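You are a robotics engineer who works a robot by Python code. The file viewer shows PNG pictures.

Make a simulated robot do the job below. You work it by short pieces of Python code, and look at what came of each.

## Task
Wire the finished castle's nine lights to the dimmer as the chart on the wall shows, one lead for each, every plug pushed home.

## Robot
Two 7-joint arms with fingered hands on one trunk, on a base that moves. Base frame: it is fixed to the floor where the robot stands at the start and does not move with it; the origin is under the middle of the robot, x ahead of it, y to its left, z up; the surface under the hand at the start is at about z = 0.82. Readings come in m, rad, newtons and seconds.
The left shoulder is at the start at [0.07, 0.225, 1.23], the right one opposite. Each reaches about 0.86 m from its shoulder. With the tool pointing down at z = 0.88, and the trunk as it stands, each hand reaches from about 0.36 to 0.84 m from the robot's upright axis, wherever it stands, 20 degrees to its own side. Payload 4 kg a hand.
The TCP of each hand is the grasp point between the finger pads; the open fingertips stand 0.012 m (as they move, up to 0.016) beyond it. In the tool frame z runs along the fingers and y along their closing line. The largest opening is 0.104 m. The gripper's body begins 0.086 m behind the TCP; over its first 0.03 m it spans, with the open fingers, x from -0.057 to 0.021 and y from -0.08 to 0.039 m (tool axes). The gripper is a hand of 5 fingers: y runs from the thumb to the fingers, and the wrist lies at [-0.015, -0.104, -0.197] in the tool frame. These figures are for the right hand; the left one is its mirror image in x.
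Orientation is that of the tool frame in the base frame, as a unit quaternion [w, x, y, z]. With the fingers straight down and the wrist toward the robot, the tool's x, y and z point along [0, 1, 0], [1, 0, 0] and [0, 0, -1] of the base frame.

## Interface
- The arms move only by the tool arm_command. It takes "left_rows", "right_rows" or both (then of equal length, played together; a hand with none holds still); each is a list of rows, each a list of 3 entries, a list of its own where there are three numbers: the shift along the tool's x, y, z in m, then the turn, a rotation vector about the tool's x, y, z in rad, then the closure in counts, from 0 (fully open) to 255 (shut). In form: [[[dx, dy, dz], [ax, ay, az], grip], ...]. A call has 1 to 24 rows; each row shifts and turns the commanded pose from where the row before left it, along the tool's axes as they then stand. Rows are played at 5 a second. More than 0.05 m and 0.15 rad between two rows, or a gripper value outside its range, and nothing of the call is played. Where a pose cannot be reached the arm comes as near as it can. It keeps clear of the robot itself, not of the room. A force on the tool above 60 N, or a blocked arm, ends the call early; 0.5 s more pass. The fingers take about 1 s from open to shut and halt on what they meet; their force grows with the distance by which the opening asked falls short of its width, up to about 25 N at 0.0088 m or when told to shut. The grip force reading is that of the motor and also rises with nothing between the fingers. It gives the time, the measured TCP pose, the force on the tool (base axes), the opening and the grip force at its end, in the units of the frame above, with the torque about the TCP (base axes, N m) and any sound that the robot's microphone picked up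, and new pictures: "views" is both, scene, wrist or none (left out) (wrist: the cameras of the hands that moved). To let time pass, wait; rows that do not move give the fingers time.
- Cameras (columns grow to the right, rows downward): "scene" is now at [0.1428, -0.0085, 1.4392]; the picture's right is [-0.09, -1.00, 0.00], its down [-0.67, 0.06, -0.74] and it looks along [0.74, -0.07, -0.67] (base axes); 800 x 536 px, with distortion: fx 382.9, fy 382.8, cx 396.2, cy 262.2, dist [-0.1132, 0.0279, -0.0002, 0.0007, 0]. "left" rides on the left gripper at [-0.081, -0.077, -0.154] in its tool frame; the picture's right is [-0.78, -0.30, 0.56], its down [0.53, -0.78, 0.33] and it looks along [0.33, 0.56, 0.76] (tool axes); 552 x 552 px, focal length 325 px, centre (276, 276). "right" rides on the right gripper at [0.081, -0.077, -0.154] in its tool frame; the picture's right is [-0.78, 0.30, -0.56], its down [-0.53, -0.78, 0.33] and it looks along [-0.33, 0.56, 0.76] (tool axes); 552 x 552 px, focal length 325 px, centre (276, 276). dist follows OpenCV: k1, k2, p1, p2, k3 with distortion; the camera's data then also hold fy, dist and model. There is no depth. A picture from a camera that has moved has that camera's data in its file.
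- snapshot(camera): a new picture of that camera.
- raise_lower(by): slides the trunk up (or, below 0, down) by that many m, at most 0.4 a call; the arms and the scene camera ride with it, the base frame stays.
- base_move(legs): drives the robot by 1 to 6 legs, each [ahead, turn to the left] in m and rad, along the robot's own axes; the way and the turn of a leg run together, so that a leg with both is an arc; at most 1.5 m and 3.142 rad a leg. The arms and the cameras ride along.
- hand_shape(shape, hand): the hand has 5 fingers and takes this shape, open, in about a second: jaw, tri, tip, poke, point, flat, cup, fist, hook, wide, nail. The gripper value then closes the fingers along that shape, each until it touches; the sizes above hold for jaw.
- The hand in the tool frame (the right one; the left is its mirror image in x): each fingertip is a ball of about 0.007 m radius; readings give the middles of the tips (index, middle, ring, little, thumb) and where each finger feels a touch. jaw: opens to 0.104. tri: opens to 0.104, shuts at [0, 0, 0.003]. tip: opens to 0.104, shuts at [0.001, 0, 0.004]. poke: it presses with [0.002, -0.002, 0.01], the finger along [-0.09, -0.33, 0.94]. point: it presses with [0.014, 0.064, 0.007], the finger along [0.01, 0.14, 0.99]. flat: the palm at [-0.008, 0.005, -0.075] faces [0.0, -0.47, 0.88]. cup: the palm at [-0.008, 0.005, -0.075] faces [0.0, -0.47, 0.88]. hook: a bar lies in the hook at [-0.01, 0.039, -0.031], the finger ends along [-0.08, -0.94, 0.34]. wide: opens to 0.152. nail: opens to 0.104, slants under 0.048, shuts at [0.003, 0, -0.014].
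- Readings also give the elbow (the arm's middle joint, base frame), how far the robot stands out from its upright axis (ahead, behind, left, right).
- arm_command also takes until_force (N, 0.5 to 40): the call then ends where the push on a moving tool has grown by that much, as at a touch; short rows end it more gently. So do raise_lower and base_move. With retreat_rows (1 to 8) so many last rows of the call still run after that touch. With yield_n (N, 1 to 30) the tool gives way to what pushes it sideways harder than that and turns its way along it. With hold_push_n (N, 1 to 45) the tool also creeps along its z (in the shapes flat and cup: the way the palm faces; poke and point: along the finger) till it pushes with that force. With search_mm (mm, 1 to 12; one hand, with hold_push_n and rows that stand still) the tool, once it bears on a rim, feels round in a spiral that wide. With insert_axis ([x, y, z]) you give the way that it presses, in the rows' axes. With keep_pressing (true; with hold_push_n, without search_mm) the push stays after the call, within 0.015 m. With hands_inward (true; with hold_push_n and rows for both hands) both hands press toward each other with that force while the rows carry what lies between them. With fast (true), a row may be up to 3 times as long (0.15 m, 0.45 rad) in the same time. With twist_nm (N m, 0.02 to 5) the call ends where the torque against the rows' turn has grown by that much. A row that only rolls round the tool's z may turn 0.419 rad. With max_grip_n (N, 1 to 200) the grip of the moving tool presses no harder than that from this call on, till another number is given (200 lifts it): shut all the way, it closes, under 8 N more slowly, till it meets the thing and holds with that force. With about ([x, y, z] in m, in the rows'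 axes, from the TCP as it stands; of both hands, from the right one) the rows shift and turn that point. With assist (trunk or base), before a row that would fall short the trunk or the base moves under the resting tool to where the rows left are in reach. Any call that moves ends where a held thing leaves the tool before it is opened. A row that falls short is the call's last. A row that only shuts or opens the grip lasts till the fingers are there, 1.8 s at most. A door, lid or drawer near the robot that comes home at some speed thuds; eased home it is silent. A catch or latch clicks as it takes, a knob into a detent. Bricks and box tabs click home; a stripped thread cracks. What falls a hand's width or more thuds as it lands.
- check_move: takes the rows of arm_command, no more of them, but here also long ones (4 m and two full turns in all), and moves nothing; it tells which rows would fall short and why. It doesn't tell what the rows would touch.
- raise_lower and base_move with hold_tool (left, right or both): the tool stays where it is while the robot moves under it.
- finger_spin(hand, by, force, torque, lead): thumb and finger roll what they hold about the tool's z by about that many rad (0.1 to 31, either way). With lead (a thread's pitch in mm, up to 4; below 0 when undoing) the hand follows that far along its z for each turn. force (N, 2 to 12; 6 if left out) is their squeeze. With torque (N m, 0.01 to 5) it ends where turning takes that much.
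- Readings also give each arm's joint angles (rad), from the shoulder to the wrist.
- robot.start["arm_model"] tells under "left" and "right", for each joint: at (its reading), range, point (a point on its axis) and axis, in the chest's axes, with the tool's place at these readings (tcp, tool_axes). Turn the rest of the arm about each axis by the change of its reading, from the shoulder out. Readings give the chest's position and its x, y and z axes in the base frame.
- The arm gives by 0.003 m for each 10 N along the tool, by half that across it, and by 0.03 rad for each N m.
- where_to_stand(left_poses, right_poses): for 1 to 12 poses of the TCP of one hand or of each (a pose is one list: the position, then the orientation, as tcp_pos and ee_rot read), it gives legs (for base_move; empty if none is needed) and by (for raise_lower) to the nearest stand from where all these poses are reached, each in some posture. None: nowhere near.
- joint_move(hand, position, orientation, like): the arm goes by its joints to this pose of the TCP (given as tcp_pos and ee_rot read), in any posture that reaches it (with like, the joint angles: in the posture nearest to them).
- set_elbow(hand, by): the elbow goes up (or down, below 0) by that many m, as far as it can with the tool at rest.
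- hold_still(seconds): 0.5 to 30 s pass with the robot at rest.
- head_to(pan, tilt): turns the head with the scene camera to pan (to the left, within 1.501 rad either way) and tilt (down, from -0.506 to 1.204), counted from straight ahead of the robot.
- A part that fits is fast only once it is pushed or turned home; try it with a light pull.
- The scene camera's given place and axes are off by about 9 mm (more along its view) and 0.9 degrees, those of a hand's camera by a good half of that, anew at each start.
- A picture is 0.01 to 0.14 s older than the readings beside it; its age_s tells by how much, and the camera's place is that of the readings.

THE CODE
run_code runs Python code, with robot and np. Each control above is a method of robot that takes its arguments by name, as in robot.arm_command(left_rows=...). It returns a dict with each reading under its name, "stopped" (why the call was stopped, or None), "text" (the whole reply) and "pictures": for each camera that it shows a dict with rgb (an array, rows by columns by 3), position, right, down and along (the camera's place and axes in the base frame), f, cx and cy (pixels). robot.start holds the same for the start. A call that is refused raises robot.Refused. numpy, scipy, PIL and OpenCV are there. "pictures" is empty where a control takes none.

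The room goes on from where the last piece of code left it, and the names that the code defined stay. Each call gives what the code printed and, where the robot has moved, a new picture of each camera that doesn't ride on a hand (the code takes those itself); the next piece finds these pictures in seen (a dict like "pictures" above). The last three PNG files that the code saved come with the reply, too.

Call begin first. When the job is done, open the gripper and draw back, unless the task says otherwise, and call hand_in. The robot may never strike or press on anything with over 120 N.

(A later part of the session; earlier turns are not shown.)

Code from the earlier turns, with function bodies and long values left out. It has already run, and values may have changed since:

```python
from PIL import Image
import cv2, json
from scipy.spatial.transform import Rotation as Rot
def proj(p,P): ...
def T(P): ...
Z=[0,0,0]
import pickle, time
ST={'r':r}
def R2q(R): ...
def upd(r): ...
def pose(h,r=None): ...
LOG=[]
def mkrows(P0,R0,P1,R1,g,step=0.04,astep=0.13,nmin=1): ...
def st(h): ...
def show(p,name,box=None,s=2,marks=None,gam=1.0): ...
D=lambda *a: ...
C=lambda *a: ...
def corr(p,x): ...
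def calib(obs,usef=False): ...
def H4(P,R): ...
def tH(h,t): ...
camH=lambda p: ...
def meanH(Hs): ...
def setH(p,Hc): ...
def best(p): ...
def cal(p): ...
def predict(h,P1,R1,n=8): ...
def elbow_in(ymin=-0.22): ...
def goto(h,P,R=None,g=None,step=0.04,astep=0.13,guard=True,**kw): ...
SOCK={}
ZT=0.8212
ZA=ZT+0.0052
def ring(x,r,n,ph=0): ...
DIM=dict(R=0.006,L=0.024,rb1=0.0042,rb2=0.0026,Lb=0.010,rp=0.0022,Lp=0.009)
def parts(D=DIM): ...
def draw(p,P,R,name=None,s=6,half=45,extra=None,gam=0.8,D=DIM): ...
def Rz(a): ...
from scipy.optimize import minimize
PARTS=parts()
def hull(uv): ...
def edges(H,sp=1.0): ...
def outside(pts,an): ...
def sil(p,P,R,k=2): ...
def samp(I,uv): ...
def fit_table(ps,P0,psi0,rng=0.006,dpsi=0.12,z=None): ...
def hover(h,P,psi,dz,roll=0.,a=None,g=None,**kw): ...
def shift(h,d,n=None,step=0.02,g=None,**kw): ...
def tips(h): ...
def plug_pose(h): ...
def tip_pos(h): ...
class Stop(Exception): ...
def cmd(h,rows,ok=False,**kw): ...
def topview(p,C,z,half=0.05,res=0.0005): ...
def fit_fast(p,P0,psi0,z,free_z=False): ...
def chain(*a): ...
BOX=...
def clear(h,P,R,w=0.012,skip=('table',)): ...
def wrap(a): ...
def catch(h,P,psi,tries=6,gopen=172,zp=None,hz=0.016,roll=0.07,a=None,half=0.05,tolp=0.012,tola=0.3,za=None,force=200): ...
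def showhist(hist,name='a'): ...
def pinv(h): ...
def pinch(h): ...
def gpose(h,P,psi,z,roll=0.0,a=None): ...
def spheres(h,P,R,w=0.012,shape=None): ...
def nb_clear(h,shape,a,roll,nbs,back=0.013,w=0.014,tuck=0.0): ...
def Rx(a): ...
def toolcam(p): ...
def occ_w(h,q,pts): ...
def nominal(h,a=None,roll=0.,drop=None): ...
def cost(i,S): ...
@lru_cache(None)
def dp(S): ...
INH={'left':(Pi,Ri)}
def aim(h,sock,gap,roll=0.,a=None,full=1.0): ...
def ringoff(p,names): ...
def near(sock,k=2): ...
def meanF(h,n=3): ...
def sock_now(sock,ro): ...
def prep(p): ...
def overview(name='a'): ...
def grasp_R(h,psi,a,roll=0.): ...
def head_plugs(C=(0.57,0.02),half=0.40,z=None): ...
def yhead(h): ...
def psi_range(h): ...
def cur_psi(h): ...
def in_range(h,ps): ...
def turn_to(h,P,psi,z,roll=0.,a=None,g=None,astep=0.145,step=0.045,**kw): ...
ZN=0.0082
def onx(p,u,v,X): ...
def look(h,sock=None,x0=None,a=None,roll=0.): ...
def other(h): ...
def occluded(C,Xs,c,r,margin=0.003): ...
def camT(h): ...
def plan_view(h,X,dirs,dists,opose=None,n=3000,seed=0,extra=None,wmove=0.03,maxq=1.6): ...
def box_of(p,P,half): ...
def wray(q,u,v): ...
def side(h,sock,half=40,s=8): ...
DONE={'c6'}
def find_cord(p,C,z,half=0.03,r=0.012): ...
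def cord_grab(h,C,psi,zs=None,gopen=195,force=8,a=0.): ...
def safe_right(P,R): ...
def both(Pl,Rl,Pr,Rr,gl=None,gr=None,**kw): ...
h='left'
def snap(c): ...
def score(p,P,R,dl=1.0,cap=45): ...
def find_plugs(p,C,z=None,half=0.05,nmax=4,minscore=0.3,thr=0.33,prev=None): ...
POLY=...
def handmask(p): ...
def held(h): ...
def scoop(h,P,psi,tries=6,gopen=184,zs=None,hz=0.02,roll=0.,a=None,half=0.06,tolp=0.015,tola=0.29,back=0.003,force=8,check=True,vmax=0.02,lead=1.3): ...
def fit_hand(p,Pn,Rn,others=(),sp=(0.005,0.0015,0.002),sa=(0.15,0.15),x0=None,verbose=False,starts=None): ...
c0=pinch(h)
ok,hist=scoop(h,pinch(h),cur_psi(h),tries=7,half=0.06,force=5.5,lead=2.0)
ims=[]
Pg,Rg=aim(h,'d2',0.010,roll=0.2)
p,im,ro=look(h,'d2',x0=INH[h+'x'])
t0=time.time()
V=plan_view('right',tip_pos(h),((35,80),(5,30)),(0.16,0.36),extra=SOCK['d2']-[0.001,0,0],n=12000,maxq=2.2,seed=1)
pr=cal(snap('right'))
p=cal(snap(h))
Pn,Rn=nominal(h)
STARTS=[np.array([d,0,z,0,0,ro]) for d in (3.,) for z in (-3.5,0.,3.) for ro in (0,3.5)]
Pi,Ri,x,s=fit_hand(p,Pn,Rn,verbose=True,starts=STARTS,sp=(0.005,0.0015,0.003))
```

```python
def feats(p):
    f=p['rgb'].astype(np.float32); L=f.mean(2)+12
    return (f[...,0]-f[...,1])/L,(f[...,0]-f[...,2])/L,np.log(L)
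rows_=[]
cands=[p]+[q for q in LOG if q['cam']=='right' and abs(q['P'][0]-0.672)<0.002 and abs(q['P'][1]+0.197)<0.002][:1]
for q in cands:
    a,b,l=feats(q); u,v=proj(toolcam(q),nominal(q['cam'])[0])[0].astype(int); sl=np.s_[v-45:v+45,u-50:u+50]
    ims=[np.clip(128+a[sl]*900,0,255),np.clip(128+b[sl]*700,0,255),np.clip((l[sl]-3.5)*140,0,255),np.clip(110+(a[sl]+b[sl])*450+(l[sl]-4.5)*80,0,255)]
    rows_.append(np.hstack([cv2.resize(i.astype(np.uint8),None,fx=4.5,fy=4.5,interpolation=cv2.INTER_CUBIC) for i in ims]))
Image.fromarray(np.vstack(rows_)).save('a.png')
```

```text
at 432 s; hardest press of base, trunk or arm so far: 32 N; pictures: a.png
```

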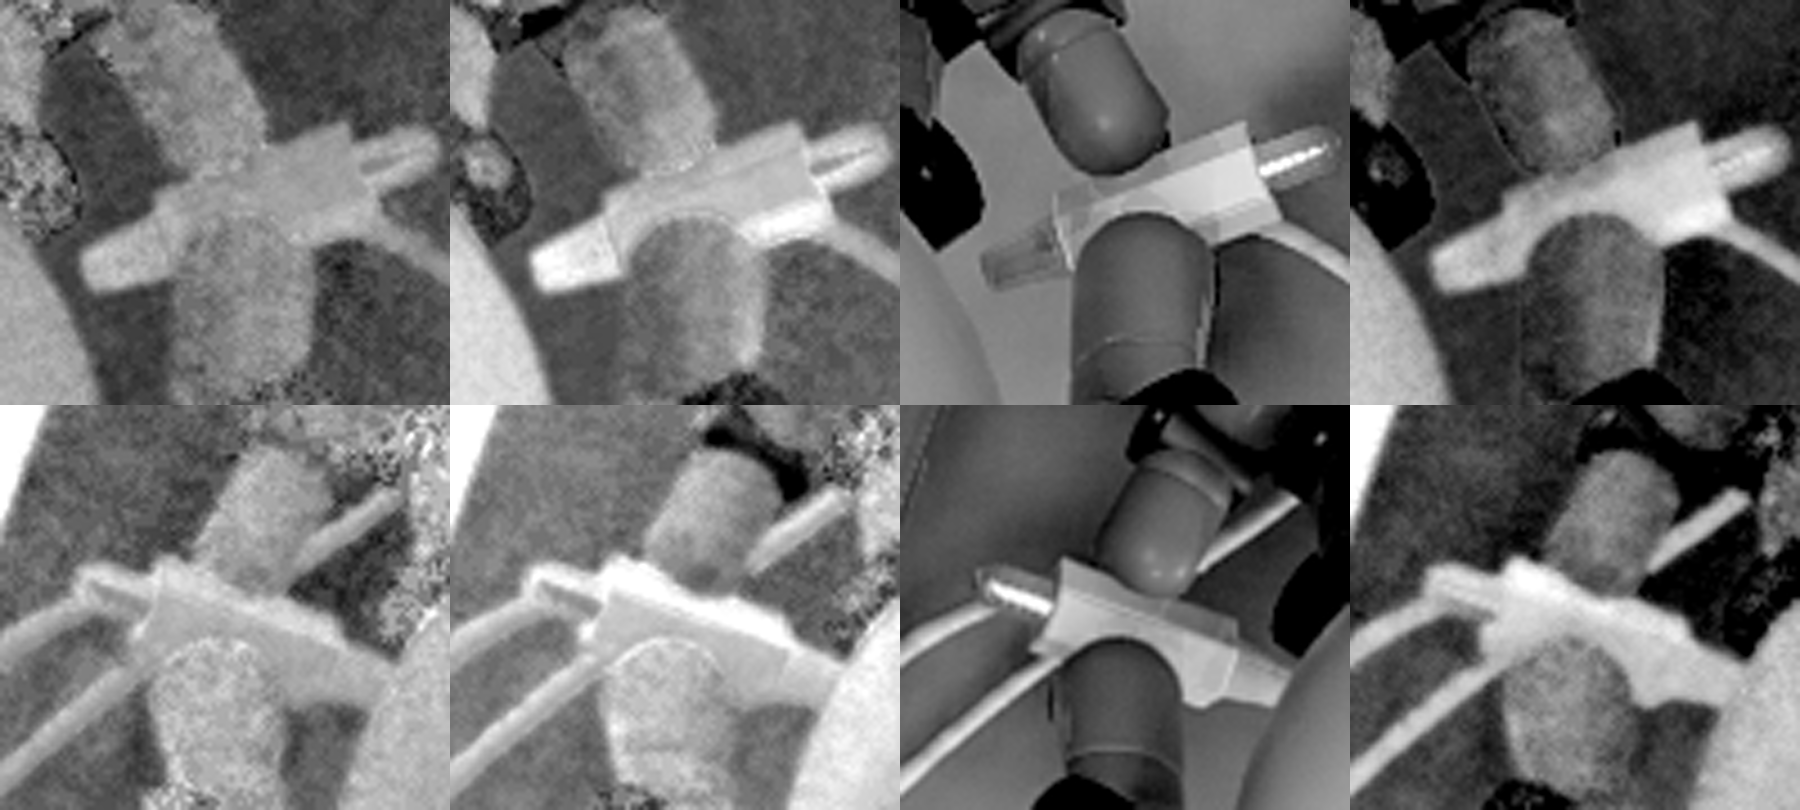

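```python
t0=time.time()
def prep(p):
    if p.get('LI')!=2:
        a,b,l=feats(p); p['I']=(cv2.GaussianBlur(a+b,(0,0),0.6)*420+l*85).astype(np.float32); p['LI']=2
    return p['I']
def score3(p,P,R,dl=0.9,cap=60):
    I=prep(p);pts,nn,w=sil(p,P,R,3); vis=samp(handmask(p),pts+nn*dl)
    c=samp(I,pts-nn*dl)-samp(I,pts+nn*dl)
    return (w*(vis*np.tanh(c/cap)+(1-vis)*0.5)).sum()/w.sum()
cal_imgs=[]
for q in LOG:
    if q['cam']!='scene' and q['id']>60 and 0.83<q['P'][2]<0.89 and (q['R'][2,2]<-0.93):
        qq=cal(q); qq.pop('M',None)
        if 'ft' not in qq: qq['ft']=np.array([[0,.022,-.014]]*4+[[0,-.022,-.015]]); qq['shape']='nail'
        if qq['ft'][0][1]<0.015: continue
        f=find_plugs(qq,qq['P'],half=0.07,nmax=1,minscore=0.72)
        if f: cal_imgs.append([qq,f[0][0],f[0][1],0.]); print(q['id'],q['cam'],f[0])
cal_imgs=cal_imgs[:7]
keys=['R','L','rb1','rb2','Lb','rp','Lp']
for it in range(3):
    for c_ in cal_imgs:
        g=lambda x:-score3(c_[0],c_[1]+np.r_[x[:2]*1e-3,0],Rz(c_[2]+x[2]*.05)@Rx(c_[3]+x[3]*.15))
        s_=minimize(g,np.zeros(4),method='Nelder-Mead',options=dict(initial_simplex=np.vstack([np.zeros(4),np.eye(4)*0.5]),xatol=0.03,fatol=2e-4)); x=s_.x
        c_[1]=c_[1]+np.r_[x[:2]*1e-3,0];c_[2]+=x[2]*.05;c_[3]+=x[3]*.15
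    def g(x):
        global PARTS
        PARTS=parts({k:DIM[k]+v*1e-3 for k,v in zip(keys,x)}); return -np.mean([score3(c_[0],c_[1],Rz(c_[2])@Rx(c_[3])) for c_ in cal_imgs])
    s_=minimize(g,np.zeros(7),method='Nelder-Mead',options=dict(initial_simplex=np.vstack([np.zeros(7),np.eye(7)*0.3]),xatol=0.03,fatol=2e-4,maxfev=300))
    for k,v in zip(keys,s_.x): DIM[k]+=v*1e-3
    PARTS=parts(DIM); print(round(-s_.fun,3),{k:round(v*1e3,2) for k,v in DIM.items()})
Image.fromarray(np.hstack([draw(c_[0],c_[1],Rz(c_[2])@Rx(c_[3]),s=4,half=45) for c_ in cal_imgs[:5]])).save('b.png'); print(time.time()-t0)
```

```text
125 left (array([0.4805, 0.1029, 0.8264]), np.float64(-1.274546689260557), np.float64(0.7400967385674607), np.float64(0.6088689343640966))
128 left (array([0.4664, 0.1415, 0.8264]), np.float64(-1.365819473670685), np.float64(0.7488050282403527), np.float64(0.6505120502721812))
132 left (array([0.4779, 0.164 , 0.8264]), np.float64(-1.2689944272097406), np.float64(0.7518875361124816), np.float64(0.6363182495367548))
133 left (array([0.4772, 0.1638, 0.8264]), np.float64(-1.2741669266658313), np.float64(0.73523765594493), np.float64(0.6244895361369619))
0.82 {'R': np.float64(6.02), 'L': np.float64(24.04), 'rb1': np.float64(4.13), 'rb2': np.float64(2.69), 'Lb': np.float64(9.94), 'rp': np.float64(2.47), 'Lp': np.float64(8.81)}
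0.833 {'R': np.float64(6.02), 'L': np.float64(24.04), 'rb1': np.float64(4.17), 'rb2': np.float64(2.64), 'Lb': np.float64(9.91), 'rp': np.float64(2.8), 'Lp': np.float64(8.7)}
0.834 {'R': np.float64(6.04), 'L': np.float64(24.09), 'rb1': np.float64(4.19), 'rb2': np.float64(2.64), 'Lb': np.float64(9.92), 'rp': np.float64(2.85), 'Lp': np.float64(8.6)}
3.1185734272003174
at 432 s; hardest press of base, trunk or arm so far: 32 N; pictures: b.png
```

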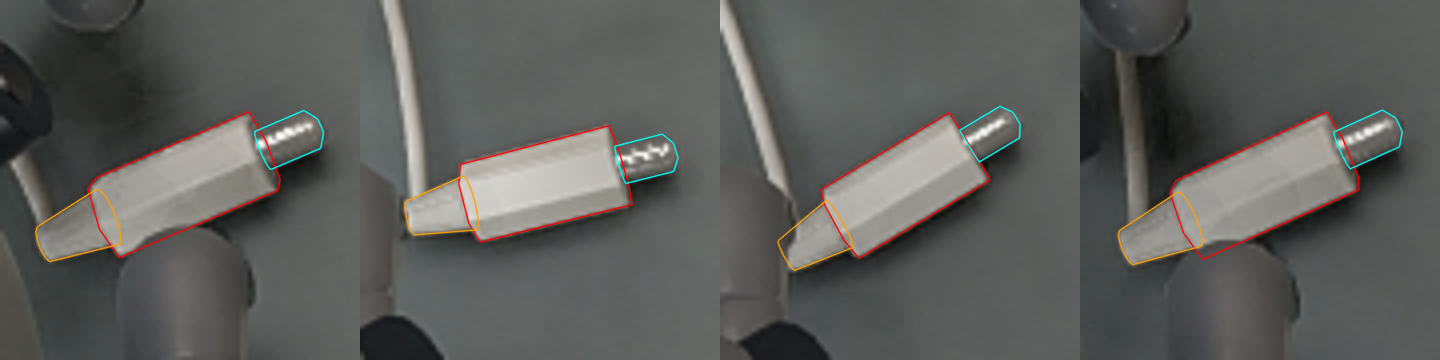

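```python
t0=time.time()
DIM=dict(R=0.00603,L=0.024,rb1=0.0042,rb2=0.00265,Lb=0.010,rp=0.00275,Lp=0.009)
def parts(D=None):
    D=DIM; h=D['L']/2; e=h+D['Lp']
    return [np.vstack([ring(h,D['R'],6),ring(-h,D['R'],6)]),np.vstack([ring(-h,D['rb1'],12),ring(-h-D['Lb'],D['rb2'],12)]),
            np.vstack([ring(h,D['rp'],12),ring(e-0.0022,D['rp'],12),ring(e-0.0007,D['rp']*0.7,12),ring(e,D['rp']*0.3,12)])]
PARTS=parts()
def fit_hand(p,Pn,Rn,others=(),sp=(0.006,0.001,0.003),sa=(0.2,0.15),x0=None,verbose=False,starts=None):
    h=p['cam'];q=toolcam(p);q.pop('LI',None);prep(q)
    ft=p['ft'][4]; c,r=spheres(h,np.zeros(3),np.eye(3),0.012,p['shape']); c=c[:4]+(ft-c[0]); r=r[:4]*[1,1,.9,.85]
    uv=proj(q,c); zc=(c-q['position'])@q['along']; rr=r/zc*q['f']+1.0
    pl=POLY.copy()
    if h=='right': pl[:,0]=551-pl[:,0]+2
    M=np.ones((552,552),np.uint8)*255; cv2.fillPoly(M,[pl.round().astype(np.int32)],0); M=cv2.blur(M,(3,3)).astype(np.float32)/255
    def pz(x): return Pn+Rn@(x[:3]*1e-3),Rn@Rot.from_rotvec([0,x[3]*.05,x[4]*.05]).as_matrix()@Rx(x[5]*0.15)
    def f(x,dl):
        P,R=pz(x);pts,nn,w=sil(q,P,R,3)
        vis=np.clip((np.linalg.norm(pts[:,None]-uv[None],axis=2)-rr[None]).min(1)/1.5,0,1)*samp(M,pts)
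        c=np.tanh((samp(q['I'],pts-nn*dl)-samp(q['I'],pts+nn*dl))/(60 if dl>1.5 else 70))
        s=(w*(vis*c+(1-vis)*0.6)).sum()/w.sum()
        for o,(Pt,Rt) in others: s+=0.6*score(o,Pt+Rt@P,Rt@R,dl*0.8,60)
        u=R.T@(Pn-P); e=Rn.T@(P+R[:,0]*u[0]-Pn)
        return -s+0.005*((u[0]/sp[0])**2+(e[1]/sp[1])**2+(e[2]/sp[2])**2+((x[3:5]*.05/np.array(sa))**2).sum())
    out=[]
    if starts is None: starts=([x0] if x0 is not None else [])+[np.array([d,0,z,0,0,ro]) for d,z,ro in (((-2.,-1.,3.),(3.,0.,0.),(3.,-3.,3.5)) if x0 is None else ((x0[0],x0[2]-2,x0[5]+3.5),))]
    for x in starts:
        for dl,sz in [(2.4,1.6),(1.0,0.8),(1.0,0.8)]:
            s=minimize(f,x,args=(dl,),method='Nelder-Mead',options=dict(initial_simplex=np.vstack([x,x+np.eye(6)*sz]),xatol=0.08,fatol=4e-4,maxfev=220));x=s.x
        out.append((s.fun,x))
        if verbose: P,R=pz(x); print(round(s.fun,3),x.round(1),'tip',(Rn.T@(P+R[:,0]*0.021-Pn)*1e3).round(1))
    s,x=min(out,key=lambda t:t[0])
    return (*pz(x),x,-s)
Pi,Ri,x,s=fit_hand(p,Pn,Rn,verbose=True,starts=STARTS[:4]+[np.array([3,0,-3,pt,0,1.]) for pt in (-4,4)]); INH[h]=(Pi,Ri); INH[h+'x']=x
print(tip_pos(h)-SOCK['d2'],plug_pose(h)[1][:,0])
pr.pop('LI',None); prep(pr); pf=dict(pr); pf['rgb']=np.dstack([np.clip(pr['I']-280,0,255).astype(np.uint8)]*3)
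Image.fromarray(np.hstack([draw(toolcam(p),Pi,Ri,s=8,half=50),draw(pf,*plug_pose(h),s=10,half=40,extra=np.array([SOCK[n] for n in near('d2')]),gam=1)])).save('a.png'); print(time.time()-t0)
```

```text
-0.717 [ 3.3 -0.7 -2.7  0.5 -1.3  1.6] tip [24.2 -2.1 -3.2]
-0.717 [ 3.3 -0.6 -3.   0.8 -1.1  1.9] tip [24.2 -1.8 -3.9]
-0.717 [ 3.3 -0.8 -2.7  0.5 -1.3  1.6] tip [24.2 -2.1 -3.2]
-0.717 [ 3.3 -0.6 -3.   0.8 -1.1  2. ] tip [24.2 -1.8 -3.8]
-0.717 [ 3.3 -0.7 -2.8  0.6 -1.2  1.7] tip [24.2 -1.9 -3.5]
-0.705 [ 3.4 -0.4 -3.5  3.6  0.2  2. ] tip [24.1 -0.1 -7.3]
[-0.0129 -0.0033 -0.0046] [ 0.999  -0.0236 -0.038 ]
4.533344984054565
at 432 s; hardest press of base, trunk or arm so far: 32 N; pictures: a.png
```

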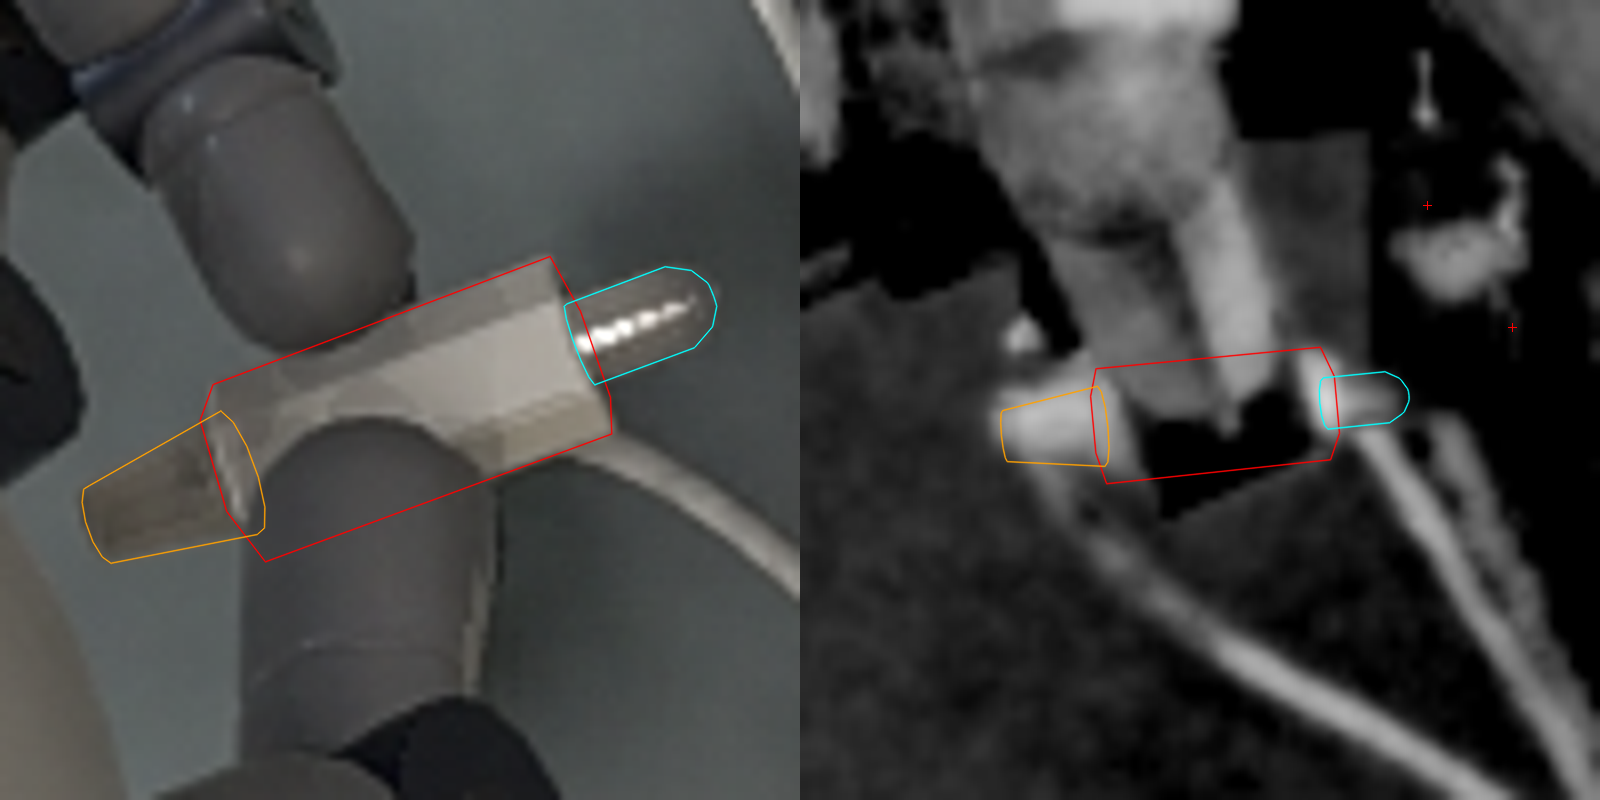

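```python
t0=time.time()
def depth(h,sock): return (tip_pos(h)-SOCK[sock])*1e3
def sidef(h,sock,half=30,s=10):
    q=cal(snap(other(h))); prep(q); pf=dict(q); pf['rgb']=np.dstack([np.clip(q['I']-np.percentile(q['I'],20)+40,0,255).astype(np.uint8)]*3)
    return draw(pf,*plug_pose(h),s=s,half=half,extra=np.array([SOCK[n] for n in near(sock)]),gam=1)
goto(h,*aim(h,'d2',0.004,roll=0.2),step=0.006,guard=False); print(depth(h,'d2'))
r=shift(h,[0.010,0,0],n=12,until_force=2.5); print(r['stopped'],r.get('heard')); print(depth(h,'d2')); tips(h)
p,im,ro=look(h,'d2',x0=INH[h+'x']); print(depth(h,'d2'),plug_pose(h)[1][:,0])
Image.fromarray(np.hstack([im,sidef(h,'d2')])).save('a.png'); print(time.time()-t0)
```

```text
[-3.4146  1.5932  0.4227]
stopped in row 8 (left hand): the force on the tool changed by as much as was asked; the commanded pose now lies on the row's line, as far along as the tool got None
[3.7404 0.5184 0.9816]
left w 0.0044 gf 5.3 idx [-0.0038  0.0087 -0.0134] th [-0.0021 -0.0132 -0.0155] touch [[0.0002, 0.0034, -0.0093], None, None, None, [-0.0008, -0.0086, -0.0116]] F [-0.532  -0.4868  0.3   ]
in hand [ 2.  -0.7 -2.9 -2.9 -1.6  1.2] score 0.58 Pi [-0.0031 -0.0026 -0.0081]
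[2.1499 0.7903 4.3079] [0.9848 0.0244 0.1722]
49.306023597717285
at 440 s; hardest press of base, trunk or arm so far: 32 N; pictures: scene, a.png
```

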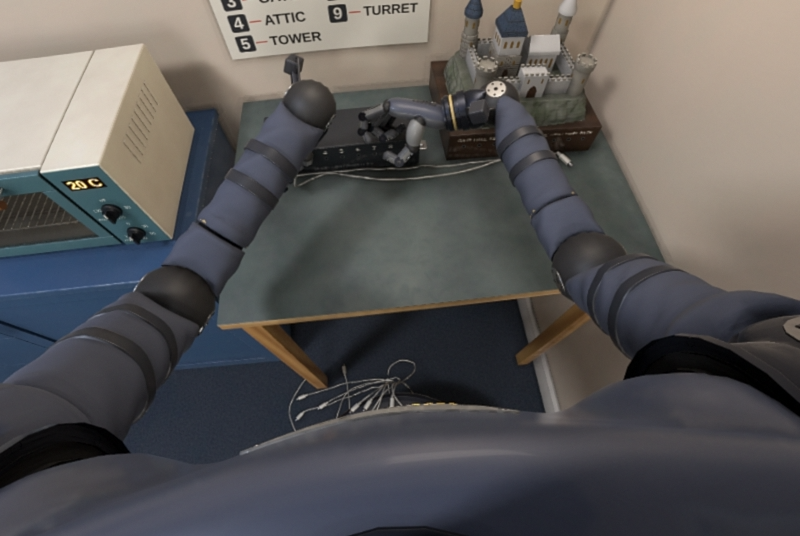

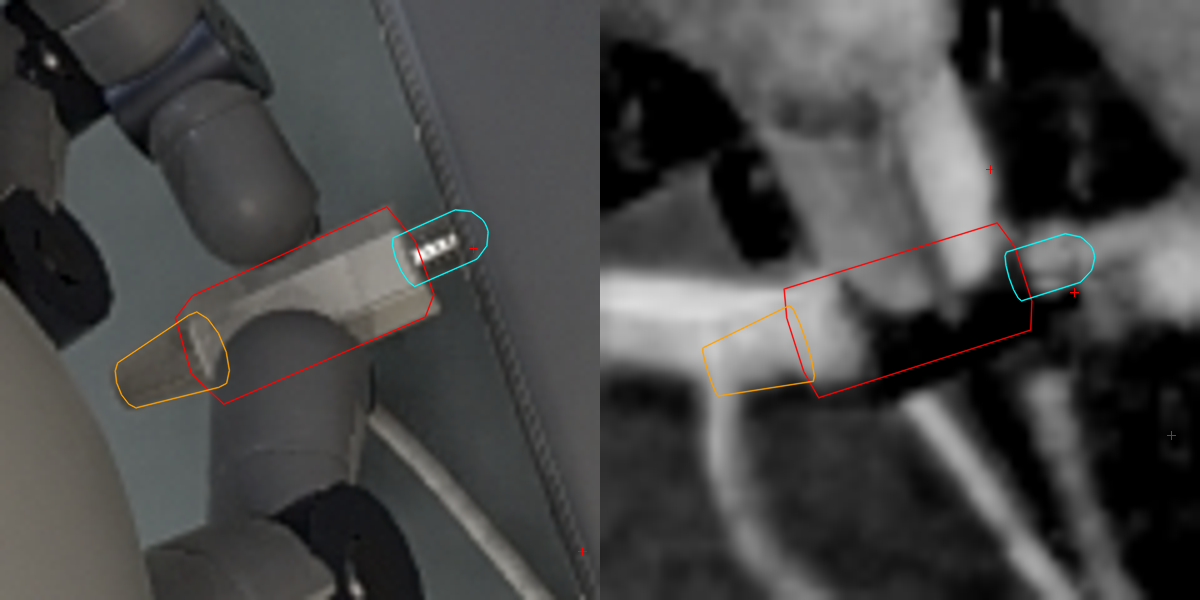

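```python
t0=time.time()
INH[h]=(Pi,Ri)
r=shift(h,[0.007,0,0],n=9,until_force=9.,max_grip_n=14); print(r['stopped'],r.get('heard')); print(depth(h,'d2')); tips(h)
ims=[draw(toolcam(snap(h)),Pi,Ri,s=5,half=60)]
if 'snap' not in str(r.get('heard')):
    r=shift(h,[0.005,0,0],n=6,until_force=8.,max_grip_n=20); print(r['stopped'],r.get('heard')); print(depth(h,'d2')); tips(h)
    ims.append(draw(toolcam(snap(h)),Pi,Ri,s=5,half=60))
Image.fromarray(np.hstack(ims+[sidef(h,'d2')])).save('a.png'); print(time.time()-t0)
```

```text
None None
[ 7.1848 -0.1647  0.8816]
left w 0.0026 gf 14.0 idx [-0.0041  0.0083 -0.0122] th [-0.0024 -0.0117 -0.0146] touch [[0.0002, 0.0027, -0.0077], None, None, None, [-0.0002, -0.0077, -0.0093]] F [-5.3374  0.4923  1.3   ]
None None
[ 9.7597 -0.5237  0.0855]
left w 0.0029 gf 20.2 idx [-0.0041  0.0083 -0.0122] th [-0.0031 -0.0122 -0.015 ] touch [[-0.0004, 0.0032, -0.0078], None, None, None, [-0.0014, -0.0085, -0.0087]] F [-10.5676  -1.0225  -0.1   ]
31.140434503555298
at 447 s; hardest press of base, trunk or arm so far: 32 N; pictures: scene, a.png
```

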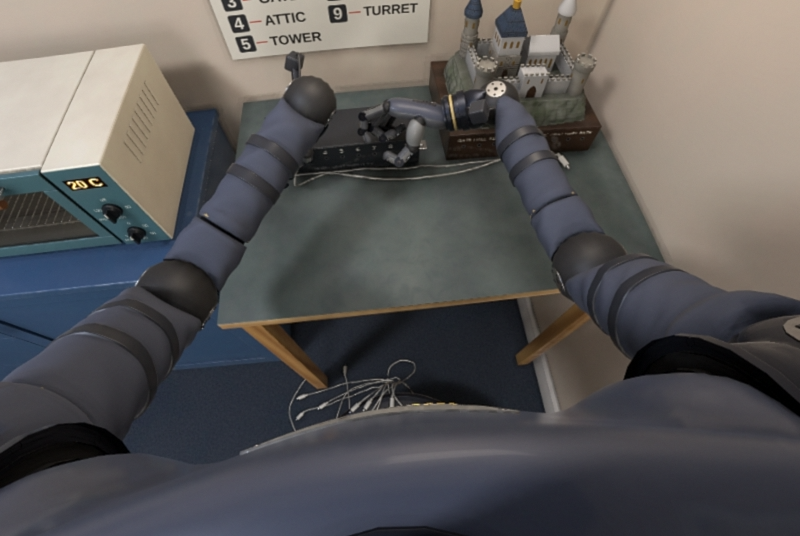

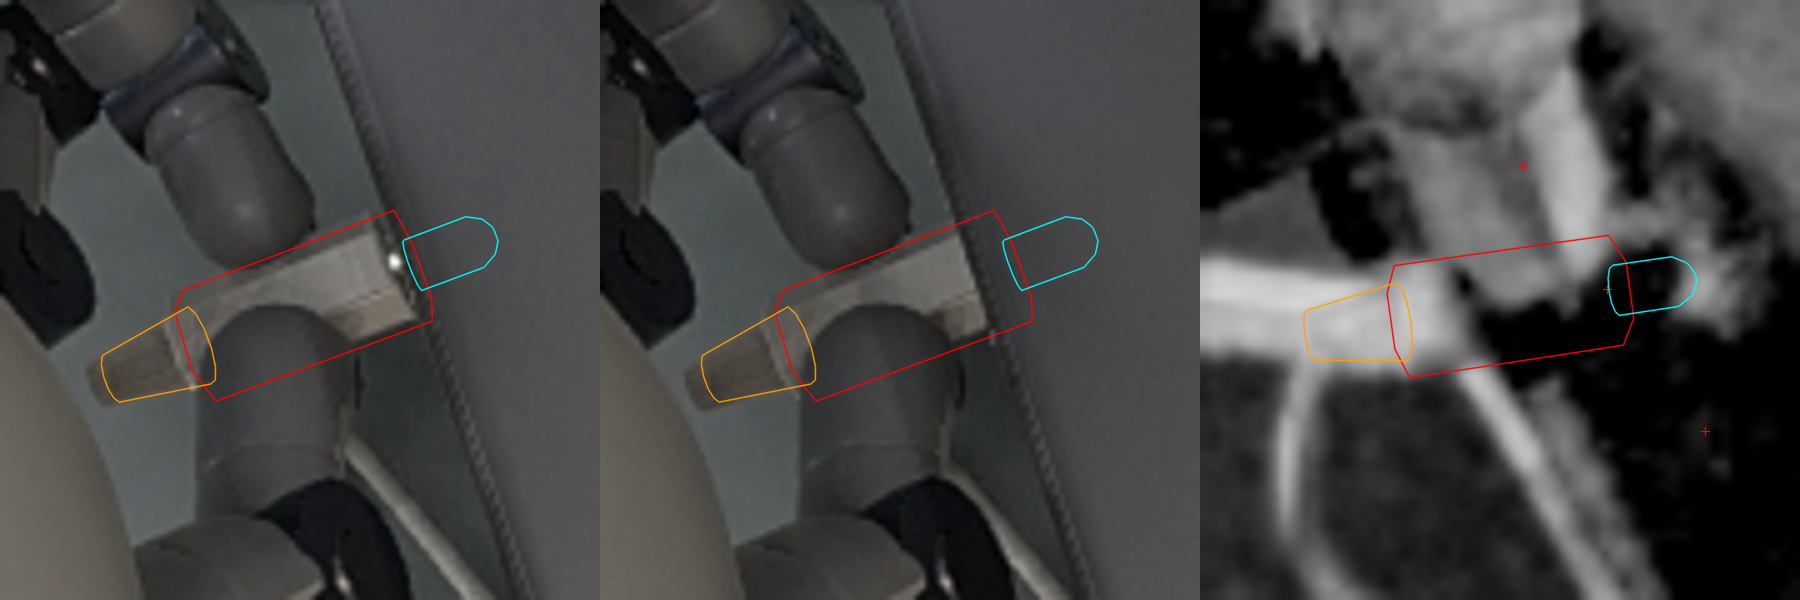

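```python
t0=time.time()
r=shift(h,[0.004,0,0],n=5,until_force=8.); print(r['stopped'],r.get('heard')); print(depth(h,'d2')); tips(h)
def release(h,g=205,up=(-0.012,0,0.035)):
    F=T(ST['r'][h+'_wrist_force']); b=float(np.clip(-F[0]*0.00035,0,0.005))
    P0,R0=pose(h); cmd(h,mkrows(P0,R0,P0-[b,0,0],R0,255)+[[Z,Z,g]],ok=True); tips(h)
    shift(h,up,n=3,ok=True)
def homeview(p,sock,s=6,half=40): return draw(p,SOCK[sock]-[0.012,0,0],np.eye(3),s=s,half=half,gam=0.7)
if 'snap' in str(r.get('heard')):
    release(h); DONE.add('d2')
    Image.fromarray(np.hstack([homeview(cal(snap(h)),'d2'),homeview(cal(snap(other(h))),'d2')])).save('a.png')
print(time.time()-t0)
```

```text
None snap
[11.7442 -0.5623  0.0743]
left w 0.0024 gf 19.6 idx [-0.0041  0.0083 -0.0122] th [-0.0011 -0.0129 -0.0142] touch [[-0.0003, 0.0025, -0.0075], None, None, None, [0.0009, -0.0082, -0.0093]] F [-11.8229   1.2123  -0.6   ]
left w 0.0207 gf 0.2 idx [-0.003   0.0176 -0.0126] th [-0.0019 -0.0195 -0.0153] touch None F [ 0.2582  0.9504 -0.3   ]
33.084667921066284
at 455 s; hardest press of base, trunk or arm so far: 32 N; pictures: scene, a.png
```

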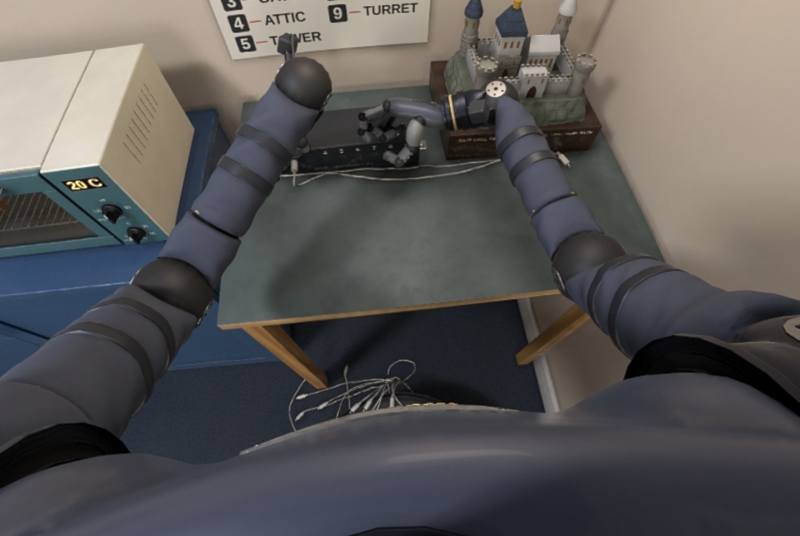

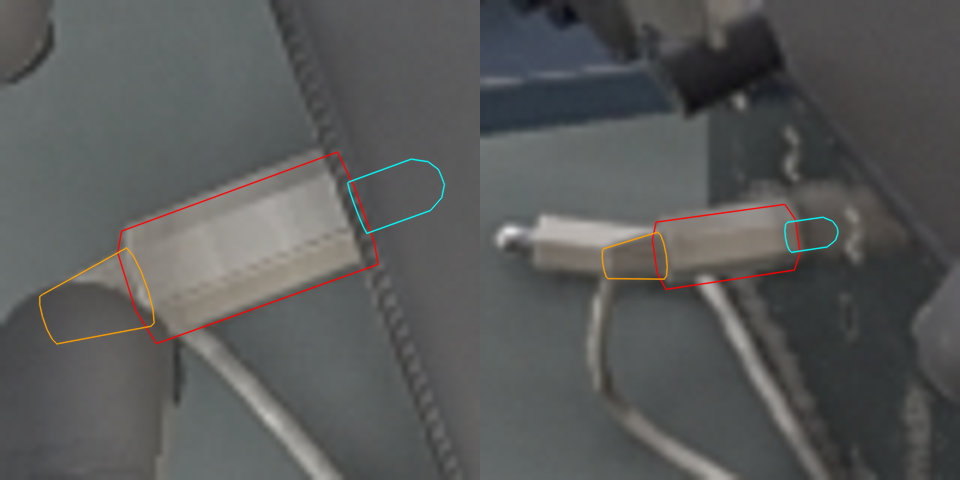

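```python
t0=time.time()
both(*gpose('left',[0.60,0.33],np.radians(-30),0.93,0.2),*gpose('right',[0.62,-0.08],np.radians(60),0.95,0.2),184,184)
goto('right',*gpose('right',[0.62,-0.24],np.radians(10),0.91,0.2)); elbow_in(); st('right')
pl=cal(snap('left')); pr=cal(snap('right'))
print(find_plugs(pl,[0.67,0.33],half=0.06)); print(find_plugs(pr,[0.66,-0.26],half=0.06))
Image.fromarray(np.hstack([show(pl,None,s=1.5),show(pr,None,s=1.5)])).save('b.png'); s=overview(); print(time.time()-t0)
```

```text
elbow [ 0.2702 -0.2392  0.9672] -> [ 0.2783 -0.1774  0.9401]
right P [ 0.6227 -0.2381  0.8947] F [-0.532  -0.4868 -0.6   ] w 0.0284 gf 0.0 elb [ 0.2783 -0.1774  0.9401] q [0.318, 0.305, 0.131, 1.829, -0.117, -1.834, 1.311] t 464.7
[(array([0.6785, 0.3473, 0.8264]), np.float64(2.648610050382362), np.float64(0.8764057488681053), np.float64(0.704527961513865)), (array([0.7221, 0.3451, 0.8264]), np.float64(0.6741840051340464), np.float64(0.34512977884241347), np.float64(0.28133902371287867)), (array([0.7041, 0.2852, 0.8264]), np.float64(0.041768960747888606), np.float64(0.4592033757650187), np.float64(0.4263898519127332))]
[(array([ 0.6783, -0.2561,  0.8264]), np.float64(-2.7808538638439746), np.float64(0.8111490182792627), np.float64(0.6993156421556468))]
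67.7330482006073
at 467 s; hardest press of base, trunk or arm so far: 32 N; pictures: scene, b.png, a.png
```

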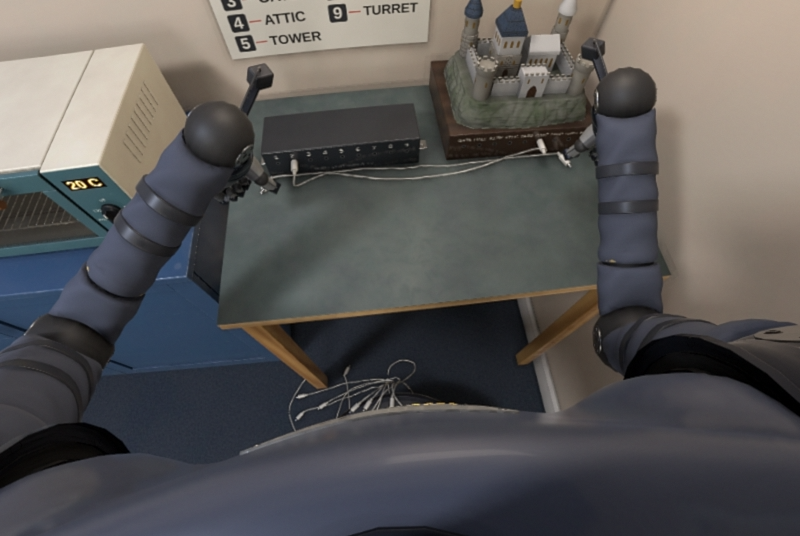

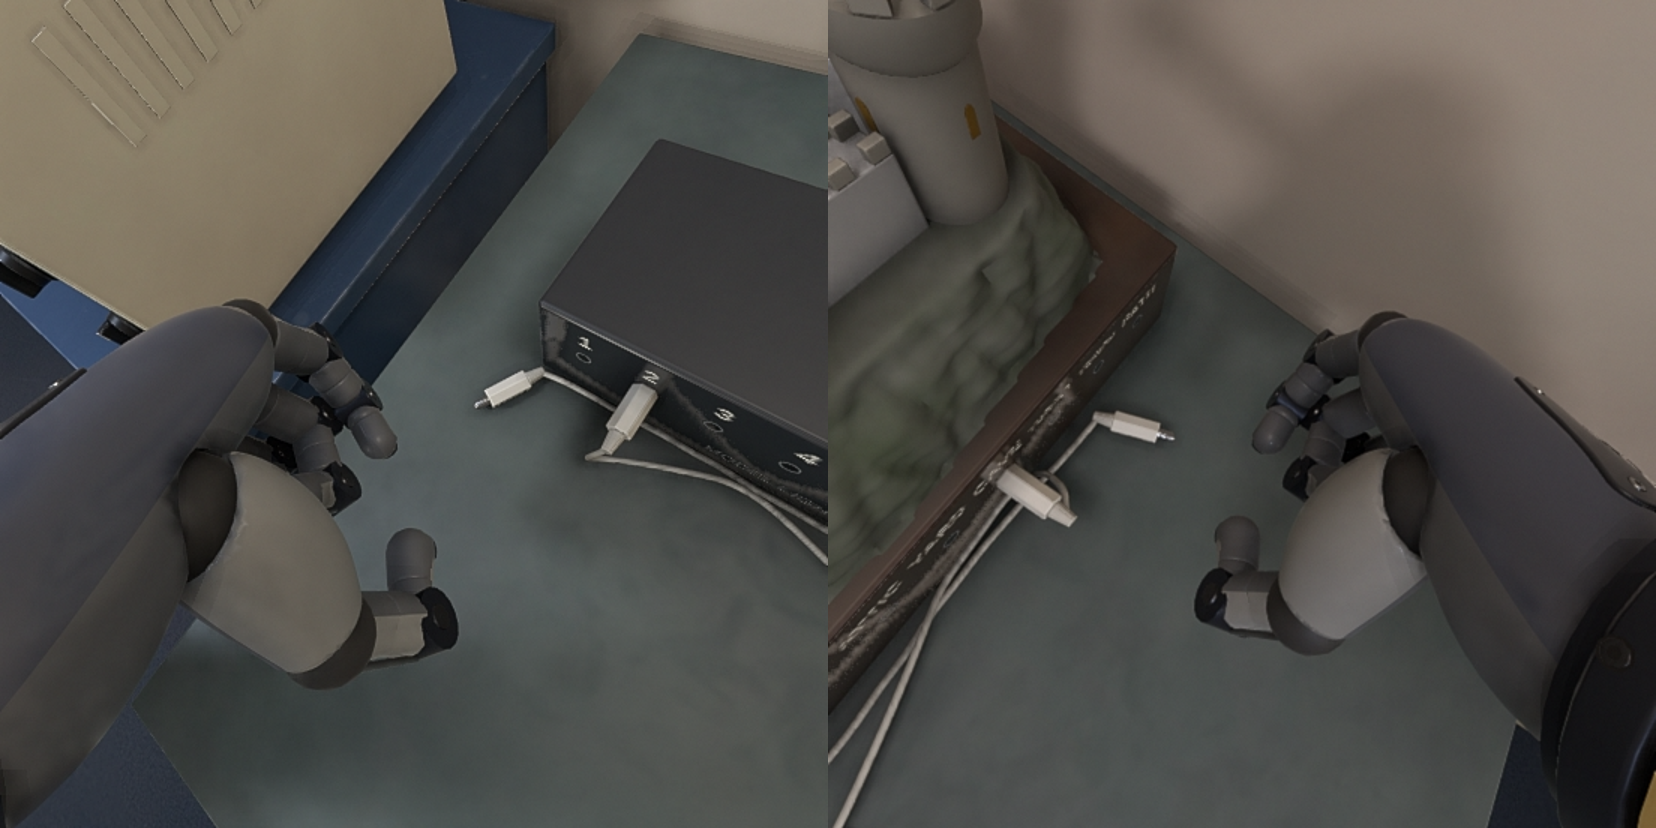

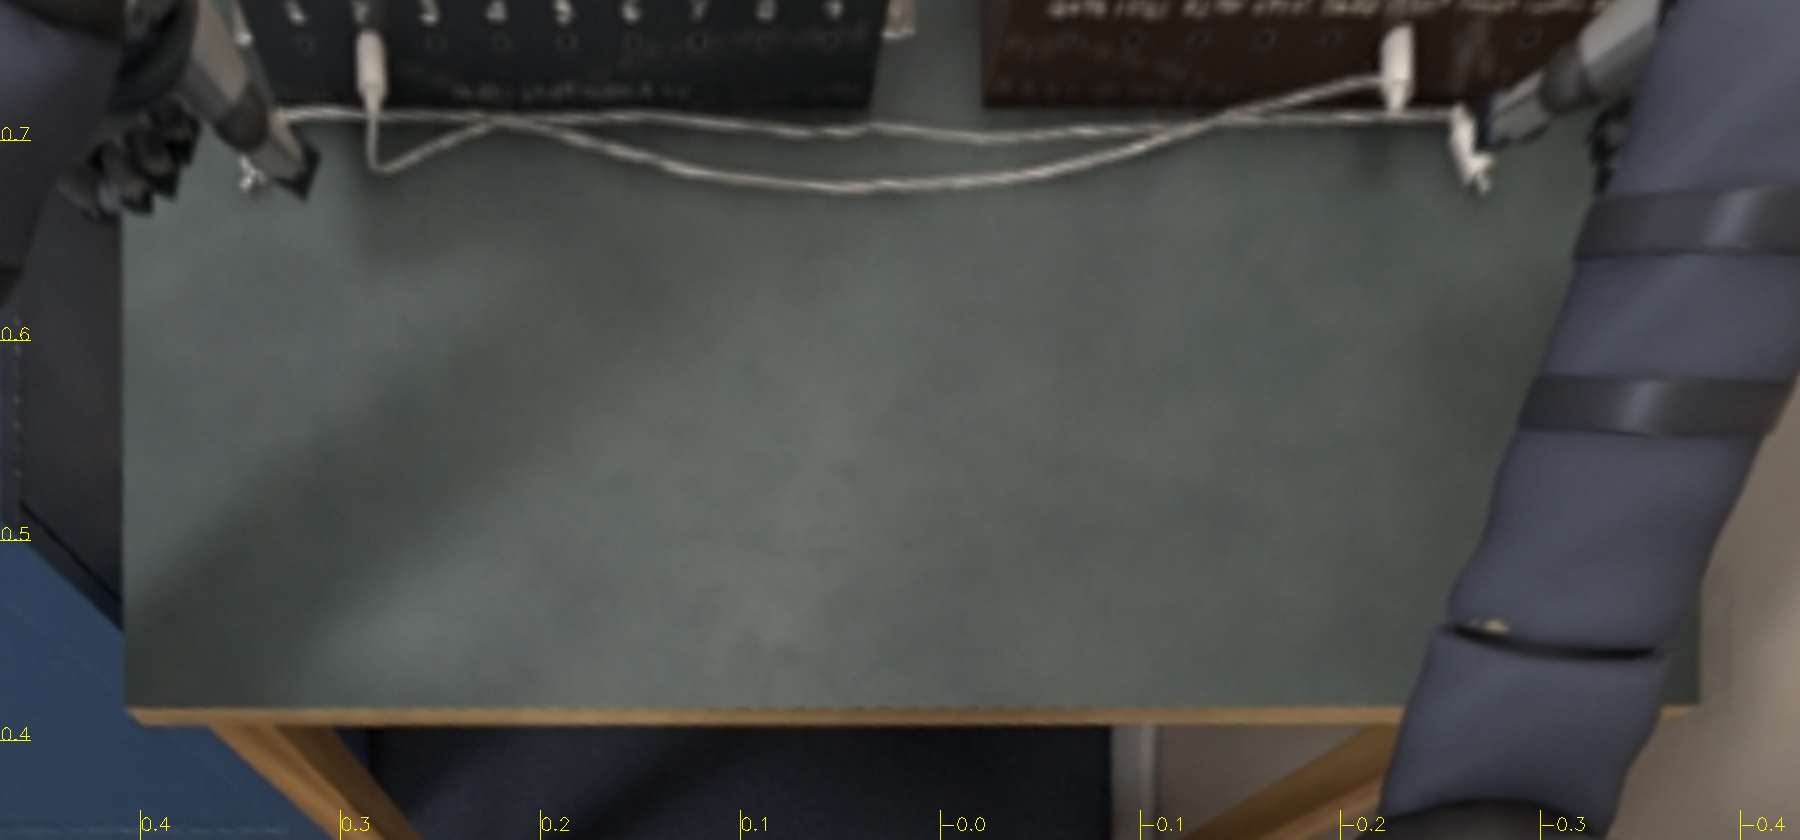

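```python
t0=time.time()
clear0=clear
def clear(h,P,R,w=0.012,skip=('table',),shape=None,ignore=()):
    c,r=spheres(h,P,R,w,shape); o=[]
    for k,(lo,hi) in BOX.items():
        if k in skip: continue
        q=np.maximum(np.array(lo)-c,c-np.array(hi)); d=np.linalg.norm(np.maximum(q,0),axis=1)+np.minimum(q.max(1),0)-r
        o.append((round(float(d.min()),4),k,int(d.argmin())))
    for k in DONE:
        if k in ignore or k in skip: continue
        S=SOCK[k]
        for x0,x1,rad in [(-0.024,0,0.006),(-0.034,-0.024,0.0038)]:
            q=c-np.stack([np.clip(c[:,0],S[0]+x0+rad*0.5,S[0]+x1),np.full(len(c),S[1]),np.full(len(c),S[2])],1); d=np.linalg.norm(q,axis=1)-r-rad
            o.append((round(float(d.min()),4),k,int(d.argmin())))
    return min(o)
def tip_take(h,P,psi,back=-0.002,gopen=195,force=5.5,roll=0.,a=None,tries=3):
    """light tip pinch of a plug that points at the little-finger side, for sliding it"""
    for k in range(tries):
        Pg,Rg=gpose(h,P-back*np.array([np.cos(psi),np.sin(psi),0]),psi+np.pi,ZT+0.0075,roll,a); cl=clear(h,Pg,Rg,0.024); print(cl)
        if cl[0]<-0.001: return False
        goto(h,Pg+[0,0,0.02],Rg,g=gopen,guard=(h=='right'))
        p=cal(snap(h)); f=find_plugs(p,P,half=0.04,nmax=1,minscore=0.45,prev=psi)
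        if not f: print('not seen'); break
        d=np.linalg.norm(f[0][0]-P); P,psi=f[0][:2]; print(P,np.degrees(psi),f[0][2])
        if d<0.006: break
    Pg,Rg=gpose(h,P-back*np.array([np.cos(psi),np.sin(psi),0]),psi+np.pi,ZT+0.0075,roll,a)
    if clear(h,Pg,Rg,0.024)[0]<-0.001: return False
    P0,R0=pose(h); cmd(h,mkrows(P0,R0,Pg+[0,0,0.008],Rg,gopen,0.03)+mkrows(Pg+[0,0,0.008],Rg,Pg+[0,0,0.0015],Rg,gopen,0.012))
    cmd(h,[[Z,Z,255]],hold_push_n=1.5,max_grip_n=force); tips(h); return held(h)
h='left'; upd(robot.hand_shape(shape='tip',hand=h))
ok=tip_take(h,np.array([0.6785,0.3473,ZA]),2.6486,roll=0.05)
ims=[show(snap(h),None,(220,270,340,390),5,gam=0.8)]
if ok:
    shift(h,[-0.02,0.005,0.003],n=3); tips(h)
    turn_to(h,[0.58,0.30],np.radians(-35),0.832,0.05,step=0.02); tips(h); ims.append(show(snap(h),None,(220,270,340,390),5,gam=0.8))
Image.fromarray(np.hstack(ims)).save('a.png'); print(time.time()-t0)
```

```text
(0.0221, 'd2', 5)
[0.6808 0.3498 0.8264] 146.7035533091734 0.8793526487279534
left w 0.0041 gf 5.9 idx [-0.0014  0.0112  0.0039] th [ 0.0001 -0.0114  0.0025] touch [[0.0014, 0.0082, 0.0068], None, None, None, [0.0002, -0.0058, 0.0048]] F [ 0.2434 -0.266   3.4   ]
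left w 0.004 gf 5.3 idx [-0.0013  0.0113  0.0045] th [ 0.0001 -0.0114  0.0025] touch [[0.0002, 0.0076, 0.0054], None, None, None, [0.0001, -0.0053, 0.0045]] F [-0.7449 -0.4184  0.1   ]
left w 0.0041 gf 5.8 idx [-0.0013  0.0113  0.0045] th [ 0.0001 -0.0114  0.0025] touch [[0.0002, 0.0071, 0.0049], None, None, None, [-0.0004, -0.005, 0.0046]] F [ 1.2927 -0.5089  0.2   ]
58.4122211933136
at 478 s; hardest press of base, trunk or arm so far: 32 N; pictures: scene, a.png
```

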